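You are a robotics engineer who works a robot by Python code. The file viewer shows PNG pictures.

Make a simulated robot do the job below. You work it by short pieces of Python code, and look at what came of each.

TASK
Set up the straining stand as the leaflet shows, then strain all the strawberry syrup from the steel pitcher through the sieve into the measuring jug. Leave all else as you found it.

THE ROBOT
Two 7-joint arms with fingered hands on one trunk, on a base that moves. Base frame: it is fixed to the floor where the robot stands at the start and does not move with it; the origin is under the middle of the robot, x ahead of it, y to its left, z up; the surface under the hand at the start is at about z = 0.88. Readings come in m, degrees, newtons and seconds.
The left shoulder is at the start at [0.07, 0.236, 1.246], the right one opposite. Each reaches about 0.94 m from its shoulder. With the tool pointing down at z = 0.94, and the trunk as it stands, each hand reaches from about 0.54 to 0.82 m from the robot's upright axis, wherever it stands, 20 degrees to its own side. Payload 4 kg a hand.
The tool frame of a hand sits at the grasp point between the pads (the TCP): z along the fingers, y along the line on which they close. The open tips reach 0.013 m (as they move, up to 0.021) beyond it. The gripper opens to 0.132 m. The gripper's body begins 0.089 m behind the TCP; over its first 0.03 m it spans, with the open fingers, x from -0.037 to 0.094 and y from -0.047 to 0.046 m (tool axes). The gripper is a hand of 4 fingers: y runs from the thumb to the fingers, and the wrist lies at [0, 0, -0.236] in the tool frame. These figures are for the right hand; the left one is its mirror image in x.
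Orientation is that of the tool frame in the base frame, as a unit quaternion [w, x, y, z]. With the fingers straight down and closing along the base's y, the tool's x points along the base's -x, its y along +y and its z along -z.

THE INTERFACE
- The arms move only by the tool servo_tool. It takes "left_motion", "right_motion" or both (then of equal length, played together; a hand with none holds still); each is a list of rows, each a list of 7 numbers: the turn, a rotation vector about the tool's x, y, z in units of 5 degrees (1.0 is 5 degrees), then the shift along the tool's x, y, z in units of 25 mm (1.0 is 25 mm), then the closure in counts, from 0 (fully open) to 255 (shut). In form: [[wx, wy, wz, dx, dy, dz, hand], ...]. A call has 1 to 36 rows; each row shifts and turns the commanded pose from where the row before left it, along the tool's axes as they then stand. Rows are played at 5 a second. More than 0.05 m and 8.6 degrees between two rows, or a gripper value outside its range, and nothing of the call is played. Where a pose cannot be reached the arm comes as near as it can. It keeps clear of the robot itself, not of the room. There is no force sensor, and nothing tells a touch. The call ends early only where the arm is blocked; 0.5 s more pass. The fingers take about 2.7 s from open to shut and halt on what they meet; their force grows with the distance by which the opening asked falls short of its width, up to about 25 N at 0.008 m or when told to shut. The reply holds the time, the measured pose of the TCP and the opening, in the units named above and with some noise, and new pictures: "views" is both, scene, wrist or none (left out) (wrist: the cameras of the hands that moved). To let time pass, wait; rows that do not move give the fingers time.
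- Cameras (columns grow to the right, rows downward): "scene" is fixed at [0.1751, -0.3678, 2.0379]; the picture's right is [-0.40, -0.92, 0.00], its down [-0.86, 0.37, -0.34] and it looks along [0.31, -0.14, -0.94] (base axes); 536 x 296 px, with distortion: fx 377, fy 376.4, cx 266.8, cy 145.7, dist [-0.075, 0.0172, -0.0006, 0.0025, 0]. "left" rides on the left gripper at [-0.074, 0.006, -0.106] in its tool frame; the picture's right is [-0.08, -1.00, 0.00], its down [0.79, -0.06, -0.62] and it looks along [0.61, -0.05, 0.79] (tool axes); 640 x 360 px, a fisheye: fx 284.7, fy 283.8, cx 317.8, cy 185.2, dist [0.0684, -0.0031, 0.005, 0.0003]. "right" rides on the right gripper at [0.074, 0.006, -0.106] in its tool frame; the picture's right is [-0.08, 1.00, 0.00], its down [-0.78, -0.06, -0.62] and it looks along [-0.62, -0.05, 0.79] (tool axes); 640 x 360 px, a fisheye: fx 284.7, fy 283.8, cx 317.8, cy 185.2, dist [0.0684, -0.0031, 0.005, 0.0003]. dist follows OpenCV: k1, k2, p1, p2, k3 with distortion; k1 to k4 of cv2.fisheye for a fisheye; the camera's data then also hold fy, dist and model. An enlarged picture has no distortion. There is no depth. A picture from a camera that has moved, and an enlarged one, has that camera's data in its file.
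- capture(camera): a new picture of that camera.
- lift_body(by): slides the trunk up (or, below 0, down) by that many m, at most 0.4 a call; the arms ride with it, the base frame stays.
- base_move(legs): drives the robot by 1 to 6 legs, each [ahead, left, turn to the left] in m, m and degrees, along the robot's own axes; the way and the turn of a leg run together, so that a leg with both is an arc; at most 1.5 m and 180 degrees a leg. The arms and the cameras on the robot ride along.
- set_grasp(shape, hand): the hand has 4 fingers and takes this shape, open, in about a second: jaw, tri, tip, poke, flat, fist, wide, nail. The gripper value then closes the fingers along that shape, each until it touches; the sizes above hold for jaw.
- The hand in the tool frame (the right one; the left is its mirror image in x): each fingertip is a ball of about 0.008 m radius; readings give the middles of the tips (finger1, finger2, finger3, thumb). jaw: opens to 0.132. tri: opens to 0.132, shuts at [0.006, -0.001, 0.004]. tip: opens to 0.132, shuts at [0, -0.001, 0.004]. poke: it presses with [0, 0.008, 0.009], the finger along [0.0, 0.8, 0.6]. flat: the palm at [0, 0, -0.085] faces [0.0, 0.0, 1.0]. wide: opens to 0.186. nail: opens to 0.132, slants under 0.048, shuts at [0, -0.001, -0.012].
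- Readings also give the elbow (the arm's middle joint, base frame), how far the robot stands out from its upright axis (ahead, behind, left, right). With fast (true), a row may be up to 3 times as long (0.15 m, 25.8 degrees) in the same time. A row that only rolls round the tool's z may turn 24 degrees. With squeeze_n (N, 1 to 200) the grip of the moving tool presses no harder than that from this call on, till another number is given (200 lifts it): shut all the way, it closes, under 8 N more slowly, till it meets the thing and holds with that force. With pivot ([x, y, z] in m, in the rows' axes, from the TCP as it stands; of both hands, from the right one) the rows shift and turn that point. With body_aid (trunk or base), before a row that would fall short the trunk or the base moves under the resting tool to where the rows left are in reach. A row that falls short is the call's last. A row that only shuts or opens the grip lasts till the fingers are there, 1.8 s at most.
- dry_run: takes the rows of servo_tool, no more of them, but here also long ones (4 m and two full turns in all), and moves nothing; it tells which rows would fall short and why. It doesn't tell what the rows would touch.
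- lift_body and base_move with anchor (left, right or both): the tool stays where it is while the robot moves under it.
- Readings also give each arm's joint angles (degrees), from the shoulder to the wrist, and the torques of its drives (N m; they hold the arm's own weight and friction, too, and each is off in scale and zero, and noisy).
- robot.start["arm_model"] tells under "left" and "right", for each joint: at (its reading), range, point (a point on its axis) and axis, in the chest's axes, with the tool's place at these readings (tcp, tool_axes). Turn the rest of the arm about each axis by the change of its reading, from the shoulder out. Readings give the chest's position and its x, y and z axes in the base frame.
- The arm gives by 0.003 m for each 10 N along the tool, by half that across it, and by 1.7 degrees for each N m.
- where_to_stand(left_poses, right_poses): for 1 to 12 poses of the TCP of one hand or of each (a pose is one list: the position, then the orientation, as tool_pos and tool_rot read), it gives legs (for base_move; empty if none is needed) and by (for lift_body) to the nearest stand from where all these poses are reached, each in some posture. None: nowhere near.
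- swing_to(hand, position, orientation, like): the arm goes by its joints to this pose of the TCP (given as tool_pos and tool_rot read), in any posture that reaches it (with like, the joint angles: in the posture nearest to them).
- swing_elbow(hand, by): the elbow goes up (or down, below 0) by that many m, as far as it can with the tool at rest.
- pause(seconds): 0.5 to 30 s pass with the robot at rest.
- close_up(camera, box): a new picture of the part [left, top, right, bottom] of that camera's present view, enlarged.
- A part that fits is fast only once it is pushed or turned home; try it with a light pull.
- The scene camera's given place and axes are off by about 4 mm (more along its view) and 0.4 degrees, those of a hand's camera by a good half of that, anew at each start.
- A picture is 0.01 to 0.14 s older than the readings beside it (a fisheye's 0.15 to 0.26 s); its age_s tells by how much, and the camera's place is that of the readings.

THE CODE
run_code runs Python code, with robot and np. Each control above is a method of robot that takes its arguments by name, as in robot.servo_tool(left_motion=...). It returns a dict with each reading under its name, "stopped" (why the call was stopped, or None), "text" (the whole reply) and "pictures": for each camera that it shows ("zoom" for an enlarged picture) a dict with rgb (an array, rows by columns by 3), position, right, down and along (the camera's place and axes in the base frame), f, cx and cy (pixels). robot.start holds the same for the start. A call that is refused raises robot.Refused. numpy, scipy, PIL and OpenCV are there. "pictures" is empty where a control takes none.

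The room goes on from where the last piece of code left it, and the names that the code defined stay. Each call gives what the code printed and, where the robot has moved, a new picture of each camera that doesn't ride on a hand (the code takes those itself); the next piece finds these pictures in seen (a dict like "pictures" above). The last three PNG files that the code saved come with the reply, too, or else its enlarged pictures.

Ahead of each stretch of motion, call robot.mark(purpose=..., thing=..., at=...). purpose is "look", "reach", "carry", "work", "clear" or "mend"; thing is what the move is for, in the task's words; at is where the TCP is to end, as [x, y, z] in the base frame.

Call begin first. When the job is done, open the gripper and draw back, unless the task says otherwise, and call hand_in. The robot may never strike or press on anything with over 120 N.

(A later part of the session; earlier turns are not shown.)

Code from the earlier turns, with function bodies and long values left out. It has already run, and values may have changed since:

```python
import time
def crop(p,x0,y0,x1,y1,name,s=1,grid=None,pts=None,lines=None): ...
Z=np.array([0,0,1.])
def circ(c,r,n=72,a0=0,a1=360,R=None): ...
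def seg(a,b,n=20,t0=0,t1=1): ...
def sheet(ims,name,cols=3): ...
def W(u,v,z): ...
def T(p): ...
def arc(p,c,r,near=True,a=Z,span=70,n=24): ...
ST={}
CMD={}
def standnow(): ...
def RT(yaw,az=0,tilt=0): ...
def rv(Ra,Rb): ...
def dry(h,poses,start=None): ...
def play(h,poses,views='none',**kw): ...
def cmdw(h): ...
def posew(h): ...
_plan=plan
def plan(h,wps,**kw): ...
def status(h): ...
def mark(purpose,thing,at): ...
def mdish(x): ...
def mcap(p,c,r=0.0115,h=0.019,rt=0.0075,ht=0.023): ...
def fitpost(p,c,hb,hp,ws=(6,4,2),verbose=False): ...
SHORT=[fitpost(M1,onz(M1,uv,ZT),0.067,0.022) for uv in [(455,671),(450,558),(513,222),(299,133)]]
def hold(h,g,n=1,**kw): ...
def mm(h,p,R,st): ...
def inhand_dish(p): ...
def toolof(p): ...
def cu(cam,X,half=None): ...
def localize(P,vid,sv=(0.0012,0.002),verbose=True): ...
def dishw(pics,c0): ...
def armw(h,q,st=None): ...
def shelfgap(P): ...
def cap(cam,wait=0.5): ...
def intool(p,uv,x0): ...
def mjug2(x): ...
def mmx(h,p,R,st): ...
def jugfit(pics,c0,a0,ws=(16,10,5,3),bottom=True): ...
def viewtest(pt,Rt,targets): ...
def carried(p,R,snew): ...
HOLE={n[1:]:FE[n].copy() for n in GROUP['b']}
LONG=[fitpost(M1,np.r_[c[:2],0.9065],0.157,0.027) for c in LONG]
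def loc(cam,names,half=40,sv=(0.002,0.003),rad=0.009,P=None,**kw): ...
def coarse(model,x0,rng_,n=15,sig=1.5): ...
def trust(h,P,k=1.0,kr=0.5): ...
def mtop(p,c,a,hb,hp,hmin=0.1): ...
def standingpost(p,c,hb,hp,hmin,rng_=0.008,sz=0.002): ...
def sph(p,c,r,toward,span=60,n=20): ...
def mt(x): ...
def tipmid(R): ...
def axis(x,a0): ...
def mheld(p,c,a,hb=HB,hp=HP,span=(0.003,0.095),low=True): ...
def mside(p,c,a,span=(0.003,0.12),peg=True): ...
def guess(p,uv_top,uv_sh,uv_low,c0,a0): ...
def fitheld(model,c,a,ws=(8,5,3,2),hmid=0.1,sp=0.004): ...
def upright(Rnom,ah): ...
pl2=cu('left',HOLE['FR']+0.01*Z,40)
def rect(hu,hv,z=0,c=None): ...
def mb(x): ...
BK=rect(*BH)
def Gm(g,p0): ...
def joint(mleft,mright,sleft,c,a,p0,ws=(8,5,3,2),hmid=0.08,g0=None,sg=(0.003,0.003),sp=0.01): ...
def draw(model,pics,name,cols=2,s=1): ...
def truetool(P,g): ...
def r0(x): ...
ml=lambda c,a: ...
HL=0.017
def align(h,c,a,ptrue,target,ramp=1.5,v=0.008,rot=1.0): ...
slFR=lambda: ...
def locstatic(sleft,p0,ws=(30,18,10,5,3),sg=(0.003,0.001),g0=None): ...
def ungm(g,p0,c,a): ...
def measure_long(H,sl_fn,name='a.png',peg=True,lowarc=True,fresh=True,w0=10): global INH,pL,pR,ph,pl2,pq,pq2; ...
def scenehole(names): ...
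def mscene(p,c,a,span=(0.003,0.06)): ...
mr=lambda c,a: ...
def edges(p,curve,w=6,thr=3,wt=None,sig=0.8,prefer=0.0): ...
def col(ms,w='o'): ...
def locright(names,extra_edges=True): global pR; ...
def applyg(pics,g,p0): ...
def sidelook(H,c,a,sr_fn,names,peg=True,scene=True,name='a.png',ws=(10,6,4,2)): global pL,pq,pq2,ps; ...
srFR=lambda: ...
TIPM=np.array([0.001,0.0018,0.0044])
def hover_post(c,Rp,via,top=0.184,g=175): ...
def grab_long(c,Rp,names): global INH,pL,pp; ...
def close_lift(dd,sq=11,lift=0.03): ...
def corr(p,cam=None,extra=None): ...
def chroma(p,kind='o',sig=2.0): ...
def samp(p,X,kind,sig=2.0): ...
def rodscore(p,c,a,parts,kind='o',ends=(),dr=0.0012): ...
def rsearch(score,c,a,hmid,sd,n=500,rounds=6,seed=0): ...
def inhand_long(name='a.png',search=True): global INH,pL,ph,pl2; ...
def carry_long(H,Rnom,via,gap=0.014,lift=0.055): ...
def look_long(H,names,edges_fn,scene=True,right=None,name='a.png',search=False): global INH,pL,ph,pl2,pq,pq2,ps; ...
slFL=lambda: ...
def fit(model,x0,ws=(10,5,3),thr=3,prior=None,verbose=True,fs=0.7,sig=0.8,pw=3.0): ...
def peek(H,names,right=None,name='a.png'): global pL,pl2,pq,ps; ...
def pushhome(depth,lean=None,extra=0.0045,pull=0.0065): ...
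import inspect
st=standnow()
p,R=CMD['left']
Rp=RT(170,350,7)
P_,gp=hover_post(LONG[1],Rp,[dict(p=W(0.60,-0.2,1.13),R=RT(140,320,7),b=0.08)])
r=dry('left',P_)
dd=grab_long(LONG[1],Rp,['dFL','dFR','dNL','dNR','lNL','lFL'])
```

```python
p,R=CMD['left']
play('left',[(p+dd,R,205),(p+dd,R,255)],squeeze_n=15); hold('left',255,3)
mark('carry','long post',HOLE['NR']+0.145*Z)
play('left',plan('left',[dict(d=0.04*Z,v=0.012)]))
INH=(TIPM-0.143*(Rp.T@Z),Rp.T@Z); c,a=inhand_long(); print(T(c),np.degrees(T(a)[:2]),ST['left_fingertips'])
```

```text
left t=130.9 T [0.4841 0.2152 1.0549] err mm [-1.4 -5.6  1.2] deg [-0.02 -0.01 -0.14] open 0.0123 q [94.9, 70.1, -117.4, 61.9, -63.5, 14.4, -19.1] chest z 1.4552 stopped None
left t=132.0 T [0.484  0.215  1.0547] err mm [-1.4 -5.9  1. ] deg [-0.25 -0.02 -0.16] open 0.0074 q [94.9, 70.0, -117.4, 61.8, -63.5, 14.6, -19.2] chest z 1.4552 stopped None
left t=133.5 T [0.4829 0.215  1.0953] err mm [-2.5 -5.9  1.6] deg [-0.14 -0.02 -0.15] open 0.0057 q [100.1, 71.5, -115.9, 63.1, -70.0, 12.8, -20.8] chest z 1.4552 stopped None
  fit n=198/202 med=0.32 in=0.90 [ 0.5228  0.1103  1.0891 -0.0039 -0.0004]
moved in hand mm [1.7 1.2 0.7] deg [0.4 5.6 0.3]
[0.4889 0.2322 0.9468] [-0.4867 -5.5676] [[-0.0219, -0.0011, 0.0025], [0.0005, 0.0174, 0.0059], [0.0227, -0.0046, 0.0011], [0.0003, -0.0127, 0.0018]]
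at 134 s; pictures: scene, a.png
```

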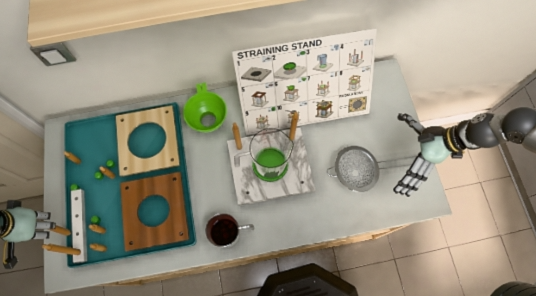

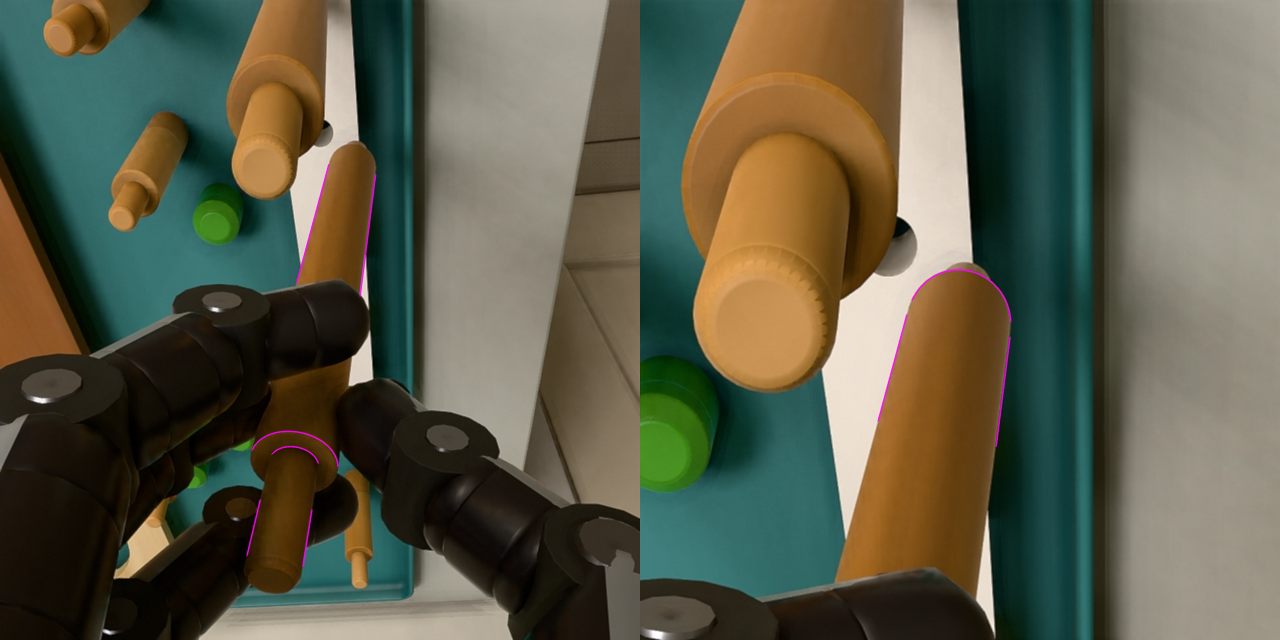

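```python
H=HOLE['NR']
carry_long(H,RT(165,345,7),[W(0.495,0.08,0.08),W(0.49,-0.2,0.065),W(0.492,-0.42,0.045)],lift=0.062)
pL=cap('left'); pR=cap('right',0); sheet([crop(pL,0,0,640,360,None,1.6),crop(pR,0,0,640,360,None,1.6)],'b.png',1)
```

```text
every row is in reach
left t=139.4 T [ 0.5135 -0.4812  1.0875] err mm [-1.8 -4.8  1.6] deg [-0.02 -0.04  0.25] open 0.0046 q [95.5, 8.9, -106.0, 97.6, -66.3, -1.7, 69.9] chest z 1.4484 stopped None
[[-0.0236, 0.0023, 0.0036], [0.0, 0.0147, 0.0064], [0.0232, -0.0012, 0.0034], [0.0006, -0.0156, 0.0044]]
at 139 s; pictures: scene, b.png
```

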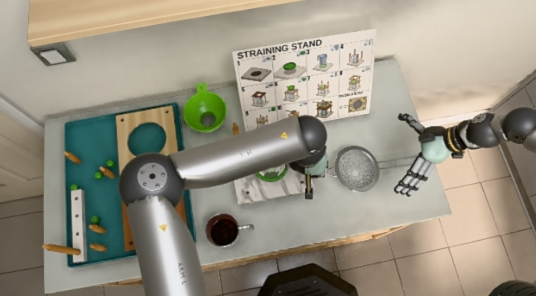

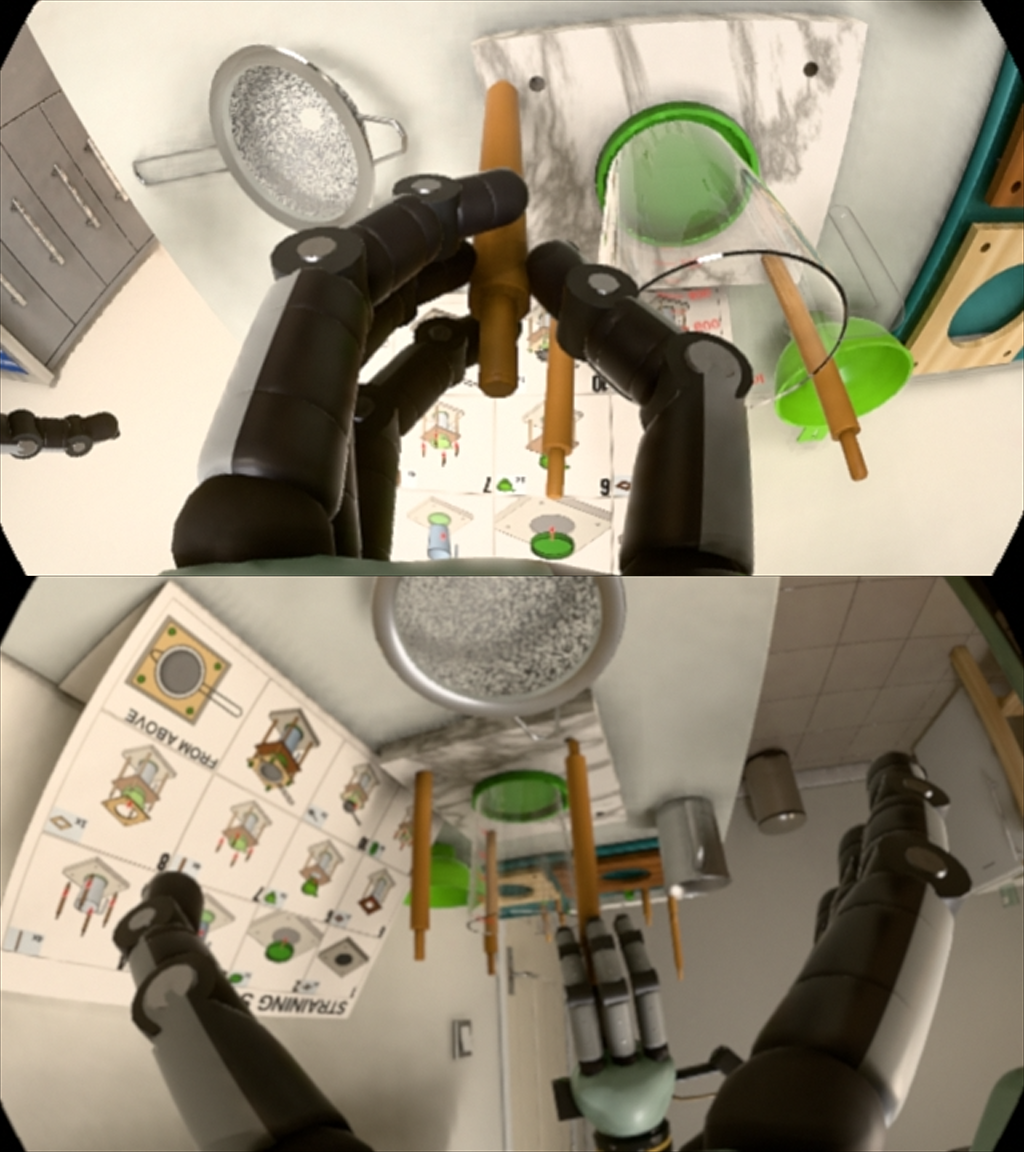

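```python
slNR=lambda:[(pl2,arc(pl2,H,0.00515,True,span=170,n=40)),(pl2,seg(BK[2],BK[3],30,0.02,0.3)),(pl2,seg(BK[1],BK[2],30,0.85,0.98))]
c,a,pt=look_long(H,['bNR','bNL','lNR','lFR','dFR'],slNR,scene=False,right=['bNR','bNL'],search=True)
```

```text
fit n=178/202 med=0.61 in=0.88 [ 0.404  -0.5759  1.0825  0.0006 -0.0004]
moved in hand mm [ 0.6 -2.2 -0. ] deg [ 0.1 -6.3 -0.3]
  bNR [0.3 4.3] 0.0105 0.25 ok
  bNL [0.2 4.6] 0.0104 0.42 ok
  lNR [0.5 4.7] 0.0117 0.32 ok
  lFR [ -6.8 -34.5] 0.0126 0.0 skip
 loc left 3 [-4.1 -0.2  0.9 -0.3 -0.4 -0.1] cost 4.8
left only: tip-hole [ -6.18 -18.26  15.62] lean [1.77 6.15]
  bNR [-0.1  0.4] 0.0103 0.2 ok
  bNL [-0.   1.2] 0.0102 0.45 ok
 loc right 2 [-0.  -0.2  0.5  0.5 -0.1 -0.2] cost 0.2
  fit n=451/488 med=0.43 in=0.85 [ 0.4    -0.5866  1.0178  0.0026 -0.0007  0.0001 -0.      0.0002  0.0001  0.0003  0.    ]
joint: tip-hole [ -5.91 -18.51  13.94] lean [1.92 6.14] shoulder above 30.84
at 139 s; pictures: a.png
```

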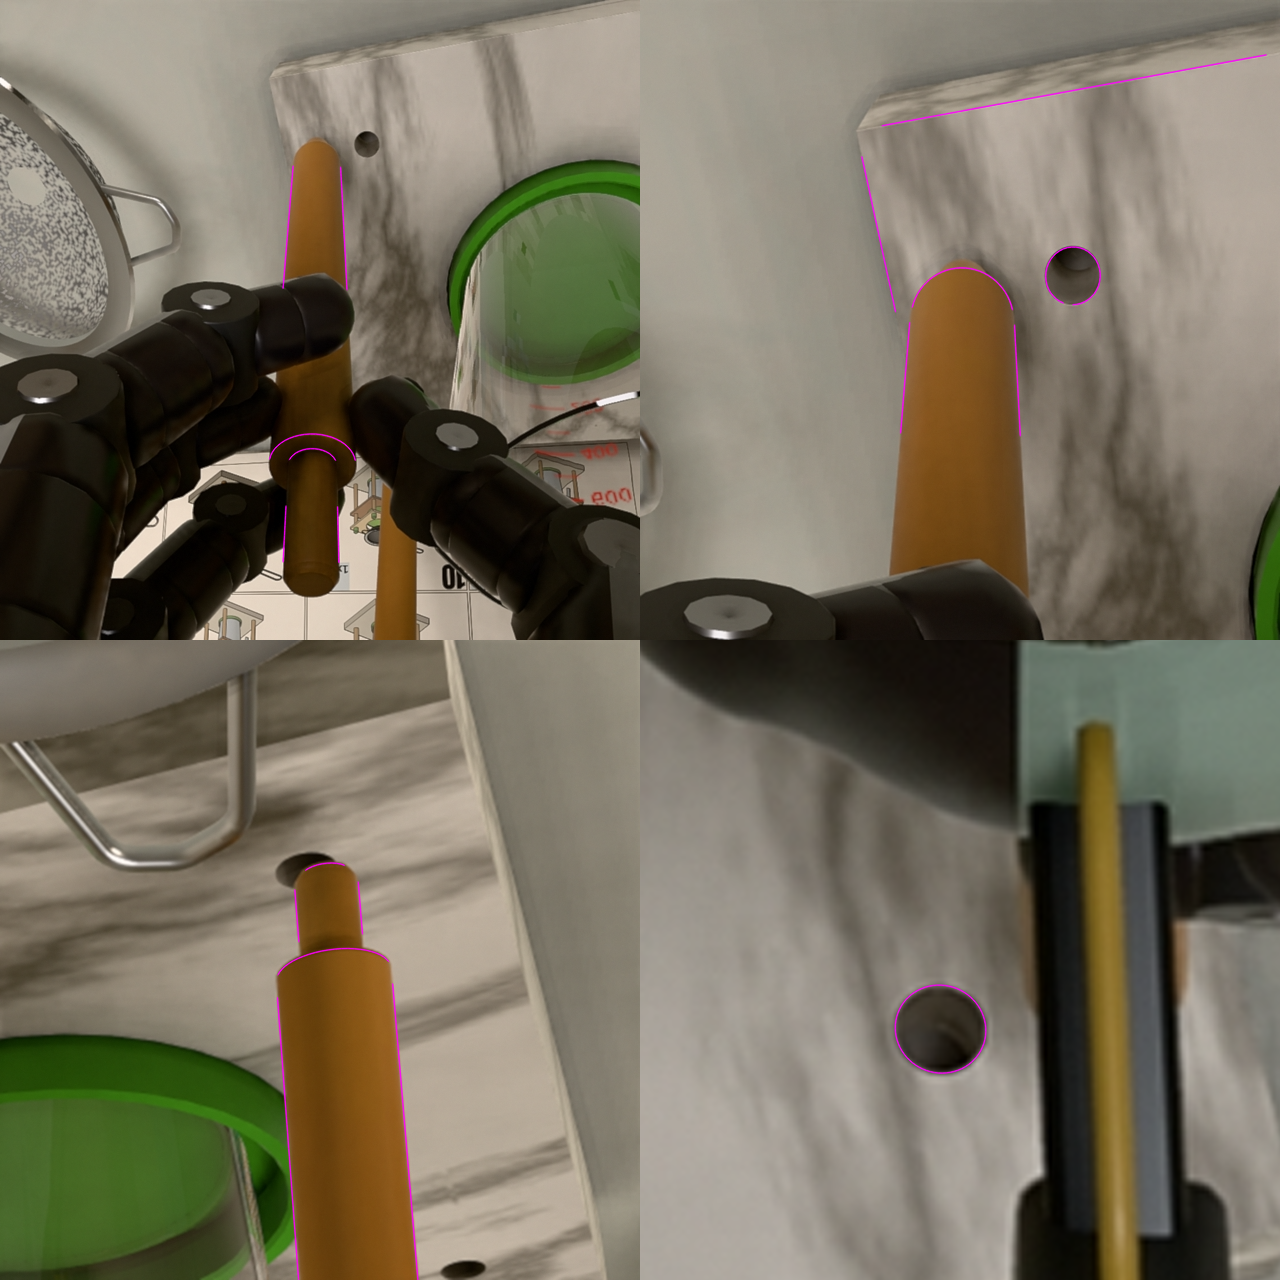

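```python
play('left',plan('left',[align('left',c,a,pt,H+(HL+0.0035)*Z,v=0.01)]))
c,a,pt=look_long(H,['bNL','lNR'],lambda:[(pl2,arc(pl2,H,0.00515,True,span=60,n=30))]+slNR()[1:],scene=False,right=['bNR','bNL'],search=True)
```

```text
left t=140.7 T [ 0.5156 -0.4795  1.0785] err mm [-0.  -3.8  1.9] deg [0.   0.46 0.12] open 0.0046 q [96.1, 3.4, -108.0, 94.6, -70.2, -2.7, 71.9] chest z 1.4484 stopped None
  fit n=181/202 med=0.49 in=0.92 [ 0.4072 -0.5755  1.0731  0.0004  0.0011]
moved in hand mm [ 0.4 -0.1  0.6] deg [ 0.2 -0.2  0. ]
  bNL [2.5 4.1] 0.0105 0.43 ok
  lNR [4.4 6.3] 0.0118 0.31 ok
 loc left 2 [-2.7 -2.2  0.9  0.4 -0.3 -1.3] cost 3.8
left only: tip-hole [-0.64  1.07  3.36] lean [0.42 0.21]
  bNR [-0.1  0.7] 0.0103 0.24 ok
  bNL [0.1 1.5] 0.0102 0.46 ok
 loc right 2 [-0.2 -0.3  0.2  0.4  0.  -0.2] cost 0.2
  fit n=416/478 med=0.48 in=0.86 [ 0.4044 -0.5788  1.0091 -0.0041  0.0018  0.0006  0.0008 -0.0013  0.0002  0.0001 -0.0001]
joint: tip-hole [-0.3  -0.04  4.62] lean [0.17 0.26] shoulder above 21.62
at 141 s; pictures: scene, a.png
```

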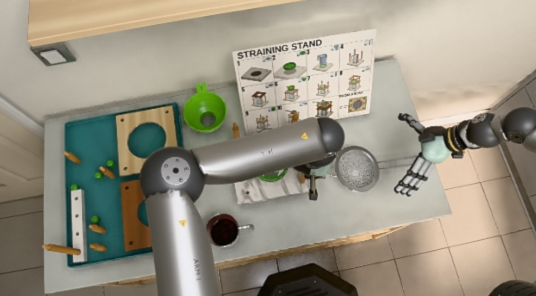

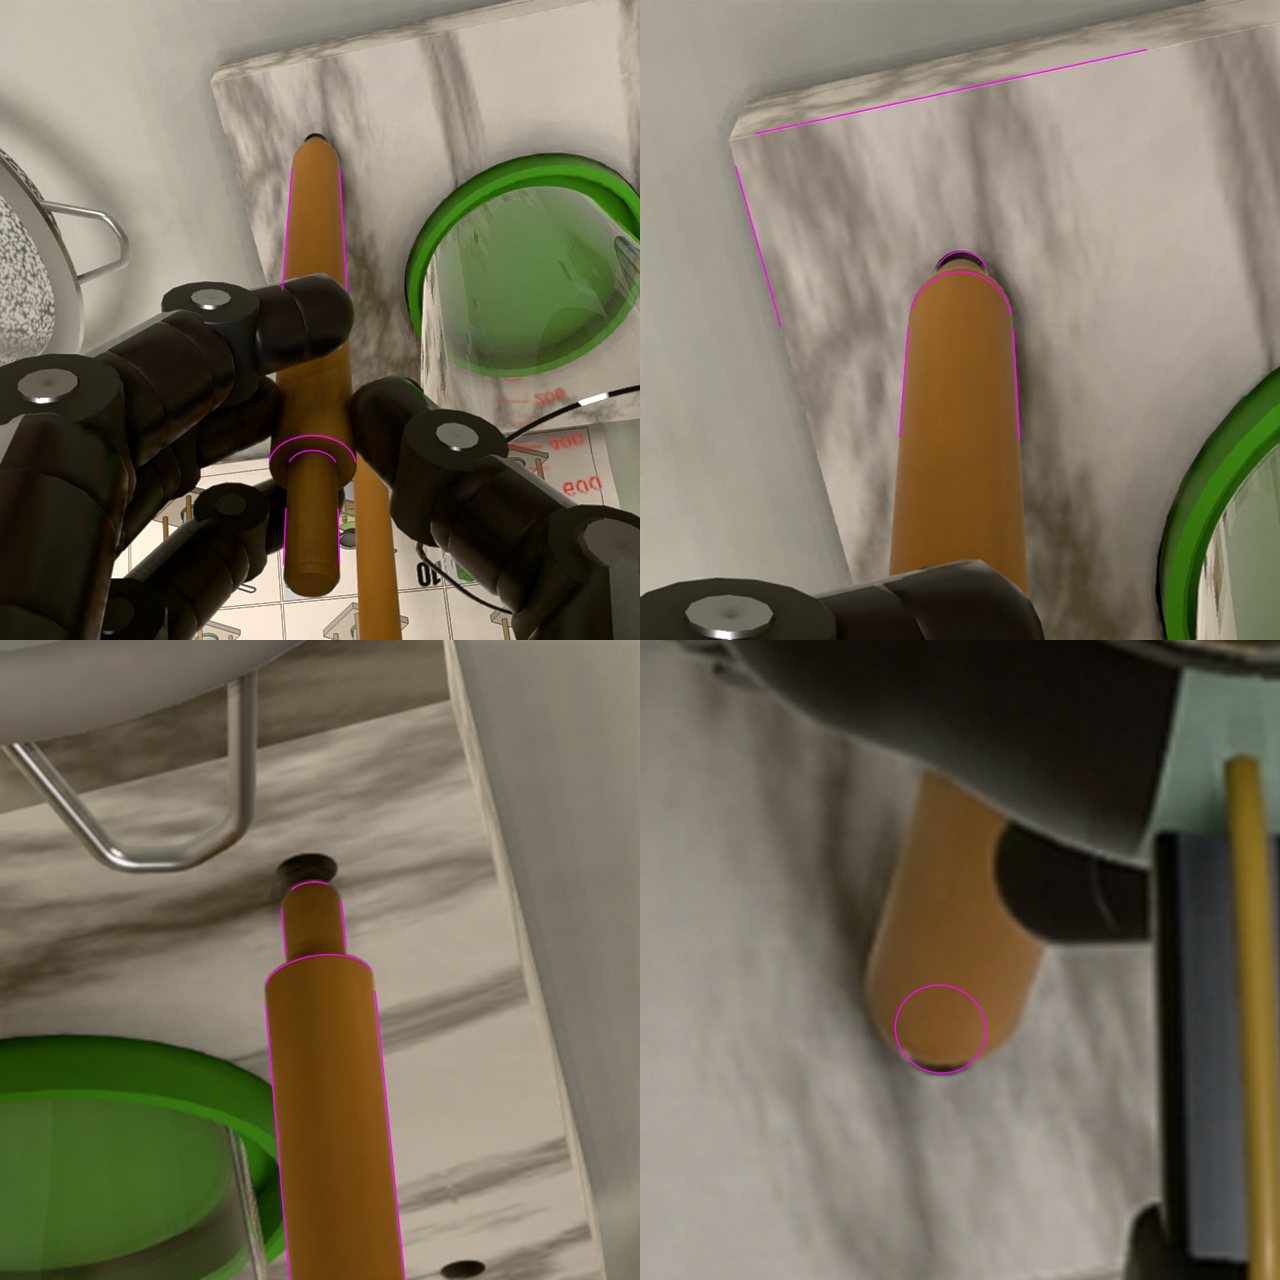

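```python
mark('work','long post',cmdw('left')[0]-0.022*Z)
play('left',plan('left',[dict(d=W(0.0004,0,-0.0105),v=0.004)]))
c,a,pt=look_long(H,['bNL','lNR'],lambda:slNR()[1:],scene=False,right=['bNL'],search=True)
```

```text
left t=141.9 T [ 0.5155 -0.4804  1.0695] err mm [-0.5 -4.6  3.4] deg [0.   0.46 0.12] open 0.0047 q [95.1, 3.2, -108.6, 94.1, -69.6, -3.6, 71.5] chest z 1.4484 stopped None
  fit n=184/202 med=0.40 in=0.90 [ 0.4086 -0.5767  1.0626 -0.0018  0.0012]
moved in hand mm [ 0.5 -0.1  0.8] deg [ 0.3 -0.4  0. ]
  bNL [1.7 1.9] 0.0104 0.43 ok
  lNR [1.8 2.3] 0.0117 0.3 ok
 loc left 2 [-1.7 -1.1 -0.5  0.2 -0.3  0.1] cost 1.2
left only: tip-hole [ 0.14  0.59 -5.37] lean [0.73 0.42]
  bNL [0.1 1.1] 0.0102 0.45 ok
 loc right 1 [-0.1 -0.3 -0.   0.2 -0.  -0. ] cost 0.0
  fit n=403/448 med=0.50 in=0.89 [ 0.4052 -0.5786  0.9987 -0.0054  0.0029  0.0004  0.0006  0.0004  0.0001  0.0002  0.0001]
joint: tip-hole [ 0.04 -0.16 -5.84] lean [0.39 0.52] shoulder above 11.16
at 142 s; pictures: scene, a.png
```

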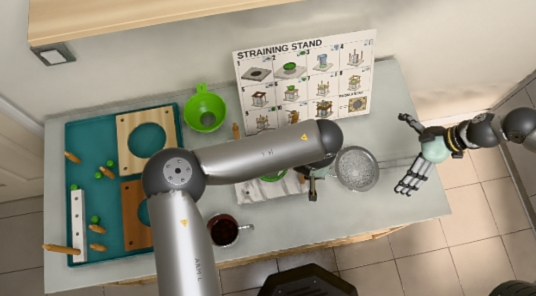

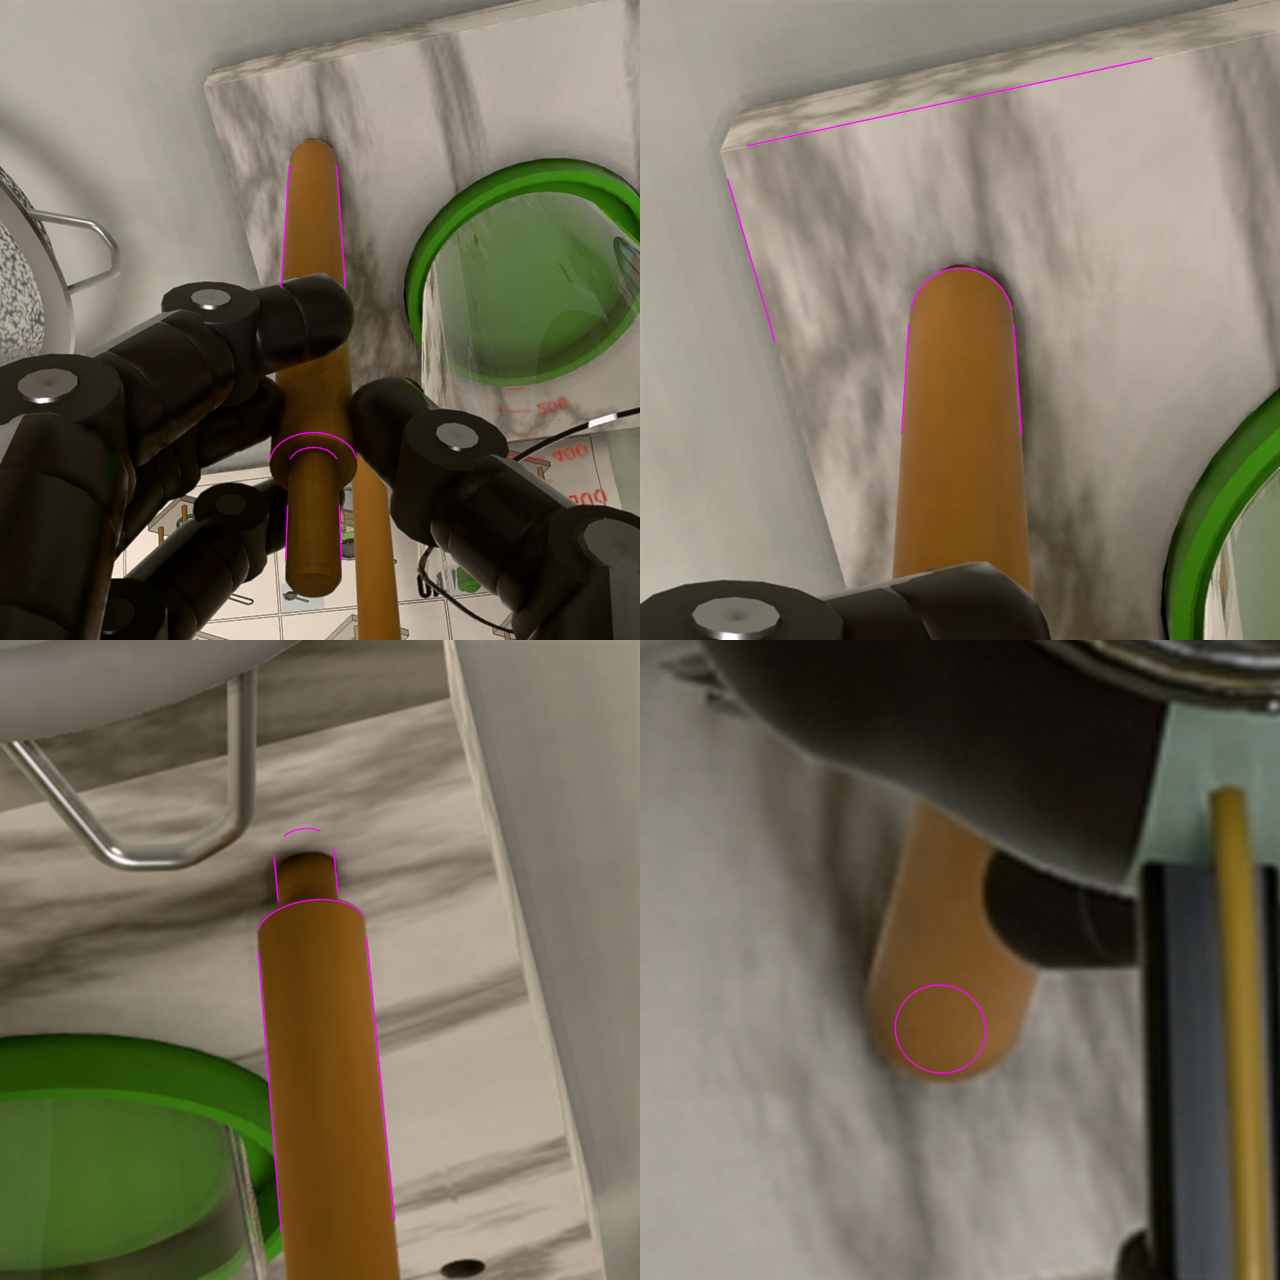

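```python
pushhome(0.0112,a)
time.sleep(0.4); locright(['bNL']); pq=cu('right',H+0.018*Z,28); pL=cap('left',0)
sheet([crop(pq,0,0,640,640,None,1,lines=[circ(H,0.009)]),crop(pL,160,0,480,320,None,2)],'a.png',2)
```

```text
left t=143.6 T [ 0.5126 -0.4819  1.0541] err mm [-2.7 -5.3  3.7] deg [-0.12  0.46  0.22] open 0.0053 q [93.5, 2.7, -109.5, 93.0, -68.6, -4.8, 71.0] chest z 1.448 stopped None
 push torque [-1.5 -0.2 -1.2  0.3  0.1 -0.   0.1] [[-0.0235, 0.0011, 0.0029], [-0.0005, 0.0142, 0.005], [0.0227, -0.0016, 0.0025], [0.0004, -0.0149, 0.0031]]
left t=144.9 T [ 0.5132 -0.4809  1.0572] err mm [-2.1 -4.2  0.3] deg [0.   0.34 0.12] open 0.0024 q [93.8, 2.8, -109.2, 93.2, -69.0, -4.6, 71.2] chest z 1.4495 stopped None
 pull torque [ 4.2 -1.   2.2 -1.   0.7 -0.7  0. ]
  bNL [0.3 1.3] 0.0102 0.46 ok
 loc right 1 [ 0.1 -0.4 -0.1  0.2  0.  -0. ] cost 0.1
at 145 s; pictures: scene, a.png
```

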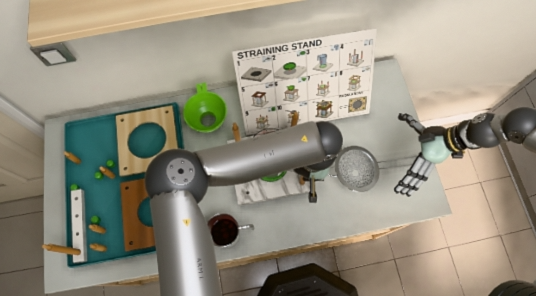

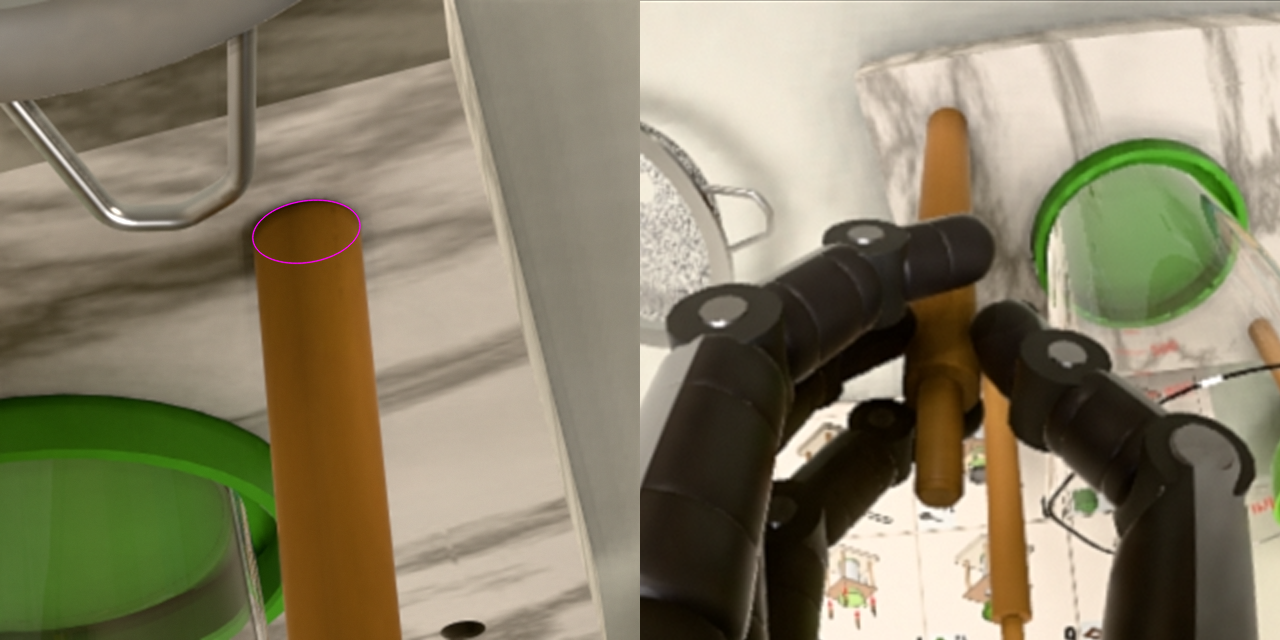

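```python
p,R=CMD['left']
mark('clear','long post',cmdw('left')[0]+0.06*Z)
play('left',[(p-0.002*Z,R,240),(p-0.002*Z,R,178)]+plan('left',[dict(d=0.06*Z,v=0.025)],start=(p-0.002*Z,R),g0=178))
Rp=RT(155,335,7)
P_,gp=hover_post(LONG[0],Rp,[dict(p=W(0.50,-0.36,1.135),R=RT(162,342,7),b=0.08)])
r=dry('left',P_)
mark('reach','long post',gp)
if 'every row' in r['text']:
    play('left',P_)
    dd=grab_long(LONG[0],Rp,['dFR','dNL','dNR','lFL','lNR'])
```

```text
left t=147.7 T [ 0.5133 -0.4812  1.1157] err mm [-2.1 -4.5  0.8] deg [-0.23  0.35  0.1 ] open 0.0402 q [102.0, 3.5, -107.9, 97.2, -70.0, 2.3, 74.4] chest z 1.4495 stopped None
every row is in reach
left t=153.0 T [0.4309 0.2145 1.1115] err mm [-0.5 -4.9  1.8] deg [ 0.06 -0.02 -0.1 ] open 0.042 q [111.3, 80.1, -123.1, 72.4, -73.7, 11.3, -36.5] chest z 1.4568 stopped None
  dFR [-3.9  4.6] 0.0107 0.09 skip
  dNL [-0.5 -0.8] 0.0121 0.34 ok
  dNR [-0.5 -0.5] 0.0119 0.51 ok
  lFL [-0.2 -1.1] 0.0116 0.34 ok
  lNR [11.9 -1.1] 0.0112 0.03 skip
 loc left 3 [ 1.   0.2 -0.   0.5 -0.1 -0.6] cost 0.5
  fit n=106/132 med=0.24 in=0.92 [0.4681 0.1206 0.0002]
post seen [ 0.  -0.4  0.2]
 trust [-0.2  1.3  1. ] [-0.06  0.02 -0.14]
left t=154.4 T [0.4309 0.2116 1.0546] err mm [-0.5 -7.4  0.9] deg [ 0.06 -0.02 -0.1 ] open 0.042 q [102.1, 78.5, -124.3, 71.8, -63.4, 13.1, -33.9] chest z 1.4568 stopped None
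  fit n=98/132 med=0.24 in=0.97 [0.4695 0.1205 0.0008]
off at the bottom [0.3 3.7 0.8]
at 154 s; pictures: scene, a.png
```

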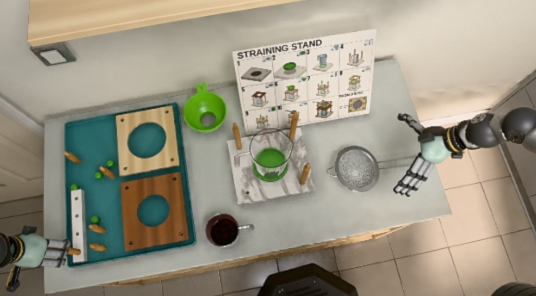

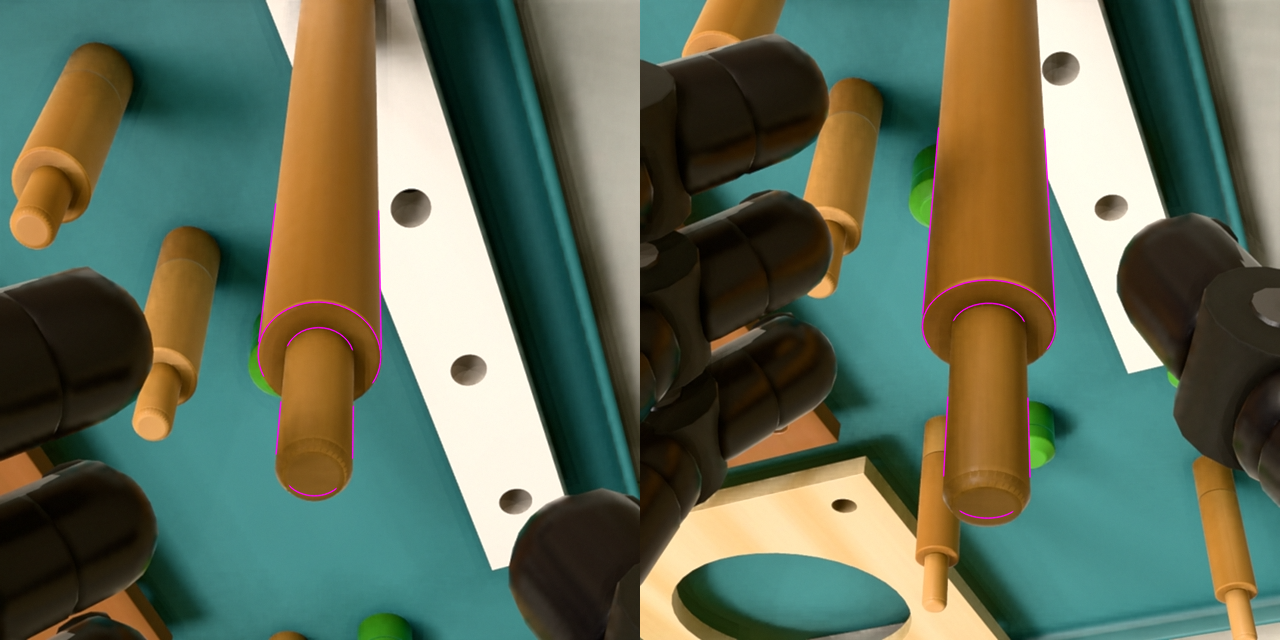

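```python
p,R=CMD['left']
play('left',[(p+dd,R,205),(p+dd,R,255)],squeeze_n=15); hold('left',255,3)
mark('carry','long post',HOLE['NL']+0.145*Z)
play('left',plan('left',[dict(d=0.04*Z,v=0.012)]))
INH=(TIPM-0.143*(Rp.T@Z),Rp.T@Z); c,a=inhand_long(); print(T(c),np.degrees(T(a)[:2]),ST['left_fingertips'],ST['left_opening'])
```

```text
left t=156.2 T [0.4299 0.2162 1.053 ] err mm [-1.8 -6.5 -0.7] deg [ 0.06 -0.02 -0.1 ] open 0.0117 q [101.9, 78.3, -124.3, 70.8, -63.3, 13.6, -34.5] chest z 1.4568 stopped None
left t=157.3 T [0.4297 0.216  1.053 ] err mm [-2.  -6.8 -0.7] deg [-0.04  0.1  -0.11] open 0.0066 q [101.9, 78.2, -124.3, 70.7, -63.3, 13.7, -34.6] chest z 1.4568 stopped None
left t=159.0 T [0.4321 0.2151 1.0942] err mm [ 0.4 -7.7  0.5] deg [ 0.06 -0.02 -0.1 ] open 0.0056 q [107.0, 79.8, -121.5, 71.7, -71.1, 11.6, -36.4] chest z 1.4568 stopped None
  fit n=189/202 med=0.41 in=0.95 [ 0.4694  0.1191  1.0907 -0.0056  0.0031]
moved in hand mm [ 1.7  1.8 -0.3] deg [0.8 4.3 0.3]
[0.4363 0.2259 0.948 ] [-1.099  -4.1218] [[-0.0232, -0.001, 0.0021], [0.0006, 0.0172, 0.0058], [0.0229, -0.0048, 0.001], [0.0005, -0.0129, 0.0015]] 0.0056
at 159 s; pictures: scene, a.png
```

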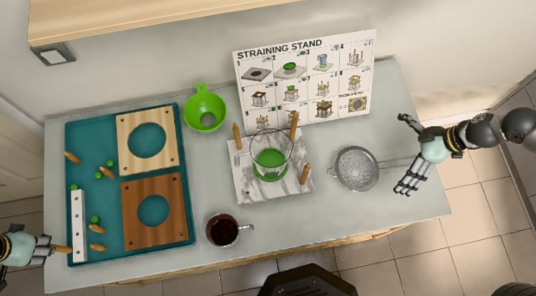

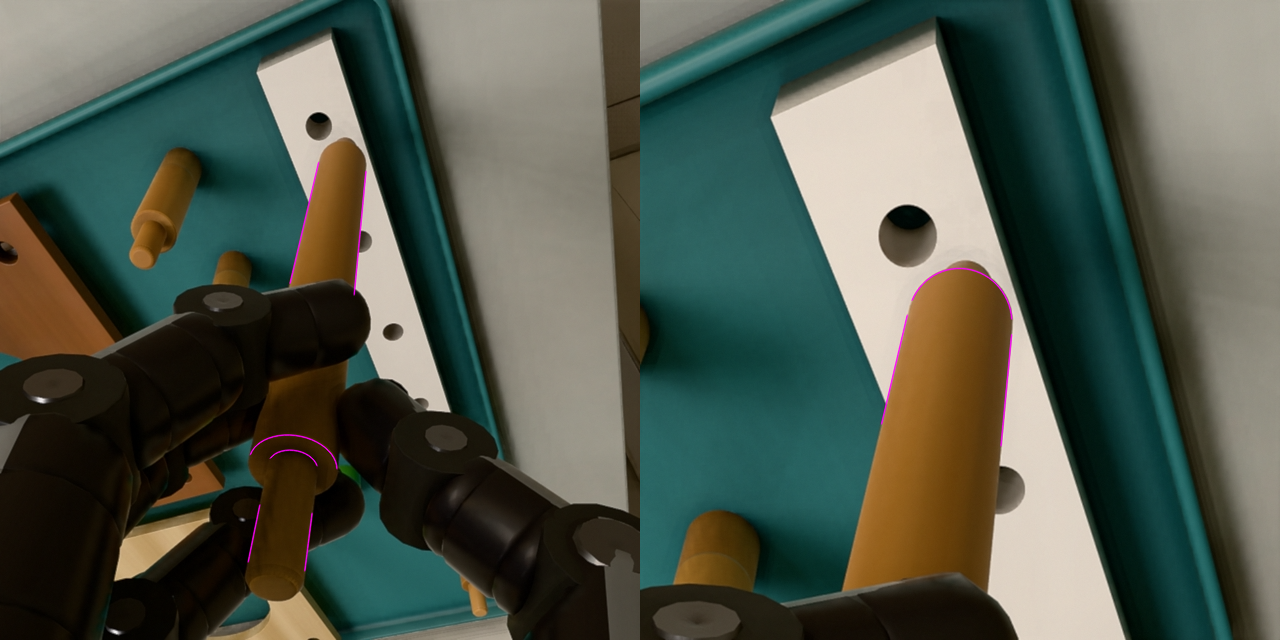

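```python
H=HOLE['NL']
a_h=INH[1]+Rp.T@Z; a_h/=np.linalg.norm(a_h); INH=(INH[0]+0.143*INH[1]-0.143*a_h,a_h)
carry_long(H,RT(135,315,7),[W(0.475,0.08,0.08),W(0.505,-0.2,0.055)],lift=0.062)
slNL=lambda:[(pl2,arc(pl2,H,0.00515,True,span=80,n=40)),(pl2,seg(BK[2],BK[3],30,0.7,0.98)),(pl2,seg(BK[3],BK[0],30,0.02,0.2))]
c,a,pt=look_long(H,['bNL','lNR','dFR','dNR'],slNL,scene=False,right=['bNL'],search=True)
```

```text
every row is in reach
left t=164.1 T [ 0.5168 -0.3123  1.0857] err mm [-0.7 -6.6  0.6] deg [ 0.09 -0.18  0.16] open 0.0024 q [96.3, 33.5, -108.7, 107.3, -66.3, -0.8, 24.3] chest z 1.4527 stopped None
[[-0.0223, -0.0026, 0.0023], [0.0, 0.0163, 0.0056], [0.0236, -0.0064, 0.0014], [-0.0001, -0.0124, 0.0031]]
  fit n=188/202 med=0.43 in=0.96 [ 0.4412 -0.4134  1.0821 -0.0012  0.0004]
moved in hand mm [-0.3 -1.2 -0.2] deg [ 0.3 -1.2  0. ]
  bNL [1.5 2. ] 0.0104 0.19 ok
  lNR [1.7 2.3] 0.0117 0.29 ok
 loc left 2 [-2.2 -0.1  0.4 -0.1 -0.6 -0.5] cost 1.5
left only: tip-hole [-2.25 -3.75 14.39] lean [0.88 0.55]
  bNL [0.1 1.2] 0.0102 0.42 ok
 loc right 1 [-0.1 -0.4 -0.   0.2 -0.1 -0. ] cost 0.0
  fit n=461/488 med=0.35 in=0.89 [ 0.4386 -0.4157  1.0187  0.0014 -0.0031  0.0002 -0.0002 -0.0008  0.0001  0.0003  0.    ]
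joint: tip-hole [-2.26 -3.77 14.16] lean [1.   0.39] shoulder above 31.16
at 164 s; pictures: scene, a.png
```

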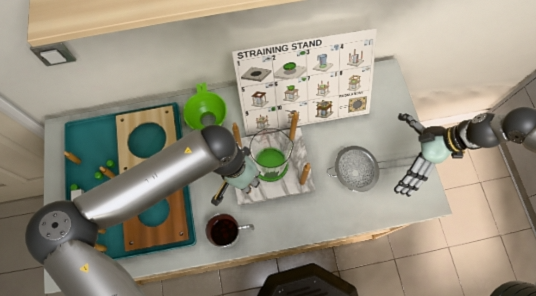

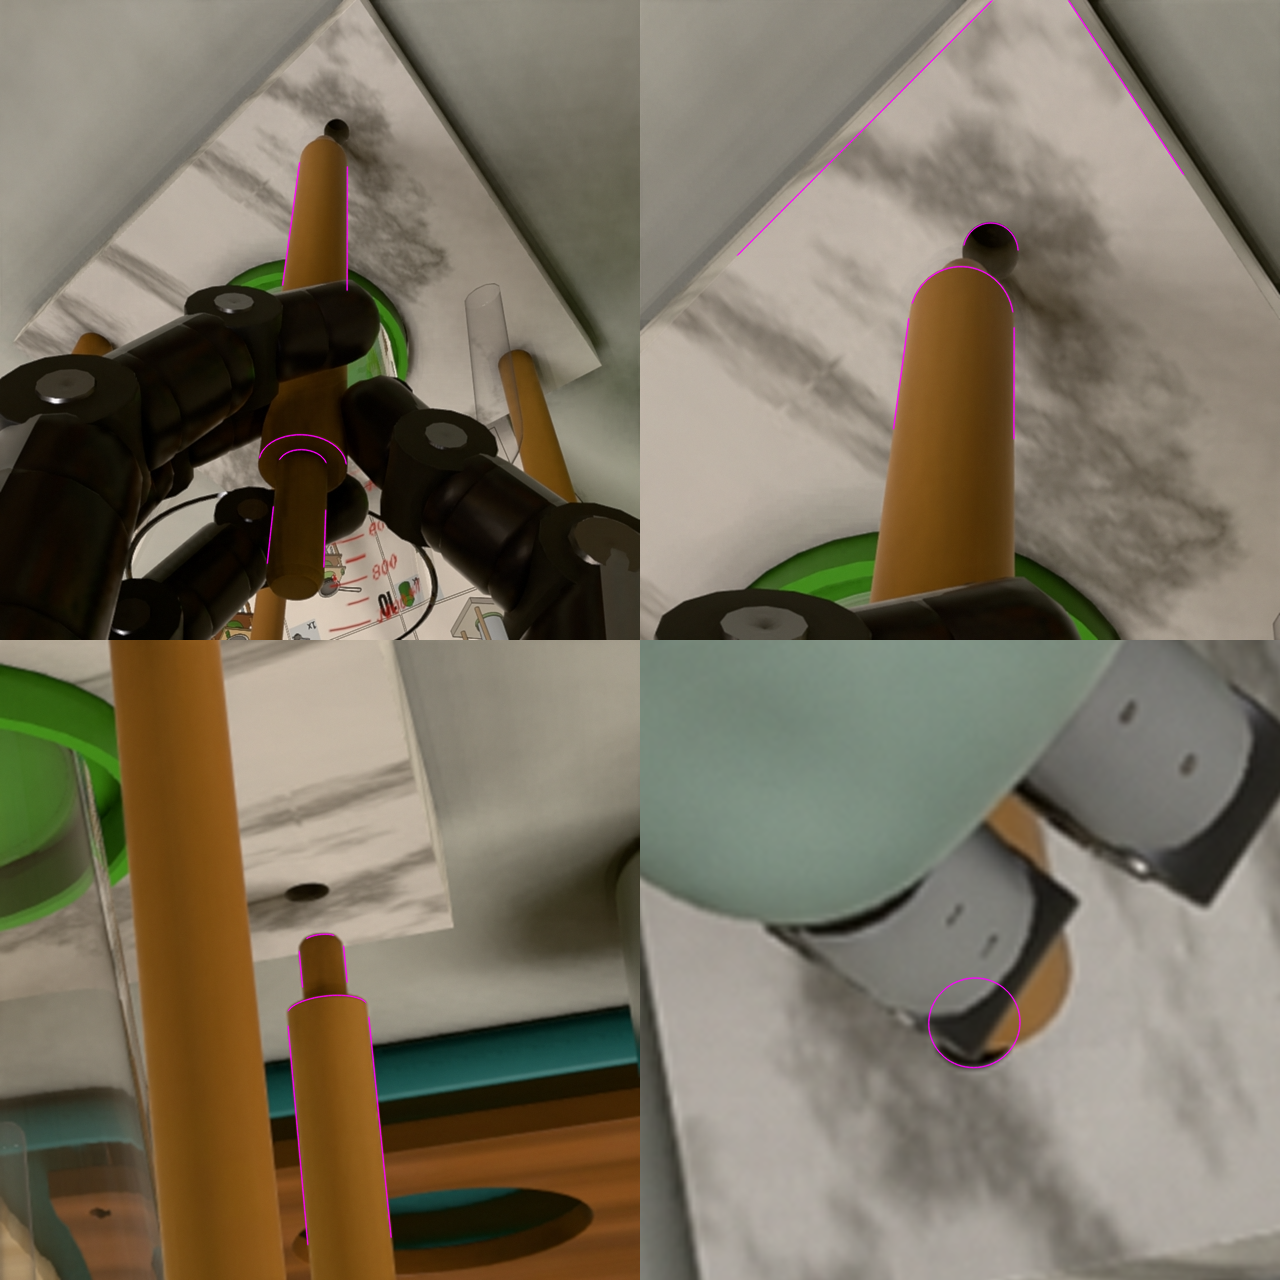

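```python
play('left',plan('left',[align('left',c,a,pt,H+(HL+0.003)*Z,v=0.008)]))
c,a,pt=look_long(H,['lNR'],lambda:[(pl2,arc(pl2,H,0.00515,True,span=60,n=30))]+slNL()[1:],scene=False,right=['bNL'],search=True)
```

```text
left t=164.9 T [ 0.5166 -0.3086  1.0745] err mm [-0.3 -5.5  0.5] deg [0.19 0.08 0.38] open 0.0024 q [95.2, 33.8, -109.3, 107.7, -65.4, -3.1, 24.0] chest z 1.4527 stopped None
  fit n=190/202 med=0.33 in=0.96 [ 0.4406 -0.41    1.0703 -0.0026 -0.0005]
moved in hand mm [0.4 0.  0.6] deg [-0.  0. -0.]
  lNR [-0.3  3.3] 0.0117 0.3 ok
 loc left 1 [-1.3  1.   2.1 -0.5 -0.8  0.1] cost 2.1
left only: tip-hole [ 0.85 -0.2   2.17] lean [0.05 0.21]
  bNL [0.1 1.3] 0.0103 0.44 ok
 loc right 1 [-0.1 -0.4 -0.   0.2 -0.  -0.1] cost 0.1
  fit n=419/478 med=0.40 in=0.84 [ 0.439  -0.4109  1.0082  0.0013 -0.0014  0.0017 -0.0021 -0.0018 -0.0001 -0.0003  0.    ]
joint: tip-hole [-1.39  1.49  3.72] lean [0.14 0.15] shoulder above 20.72
at 165 s; pictures: scene, a.png
```

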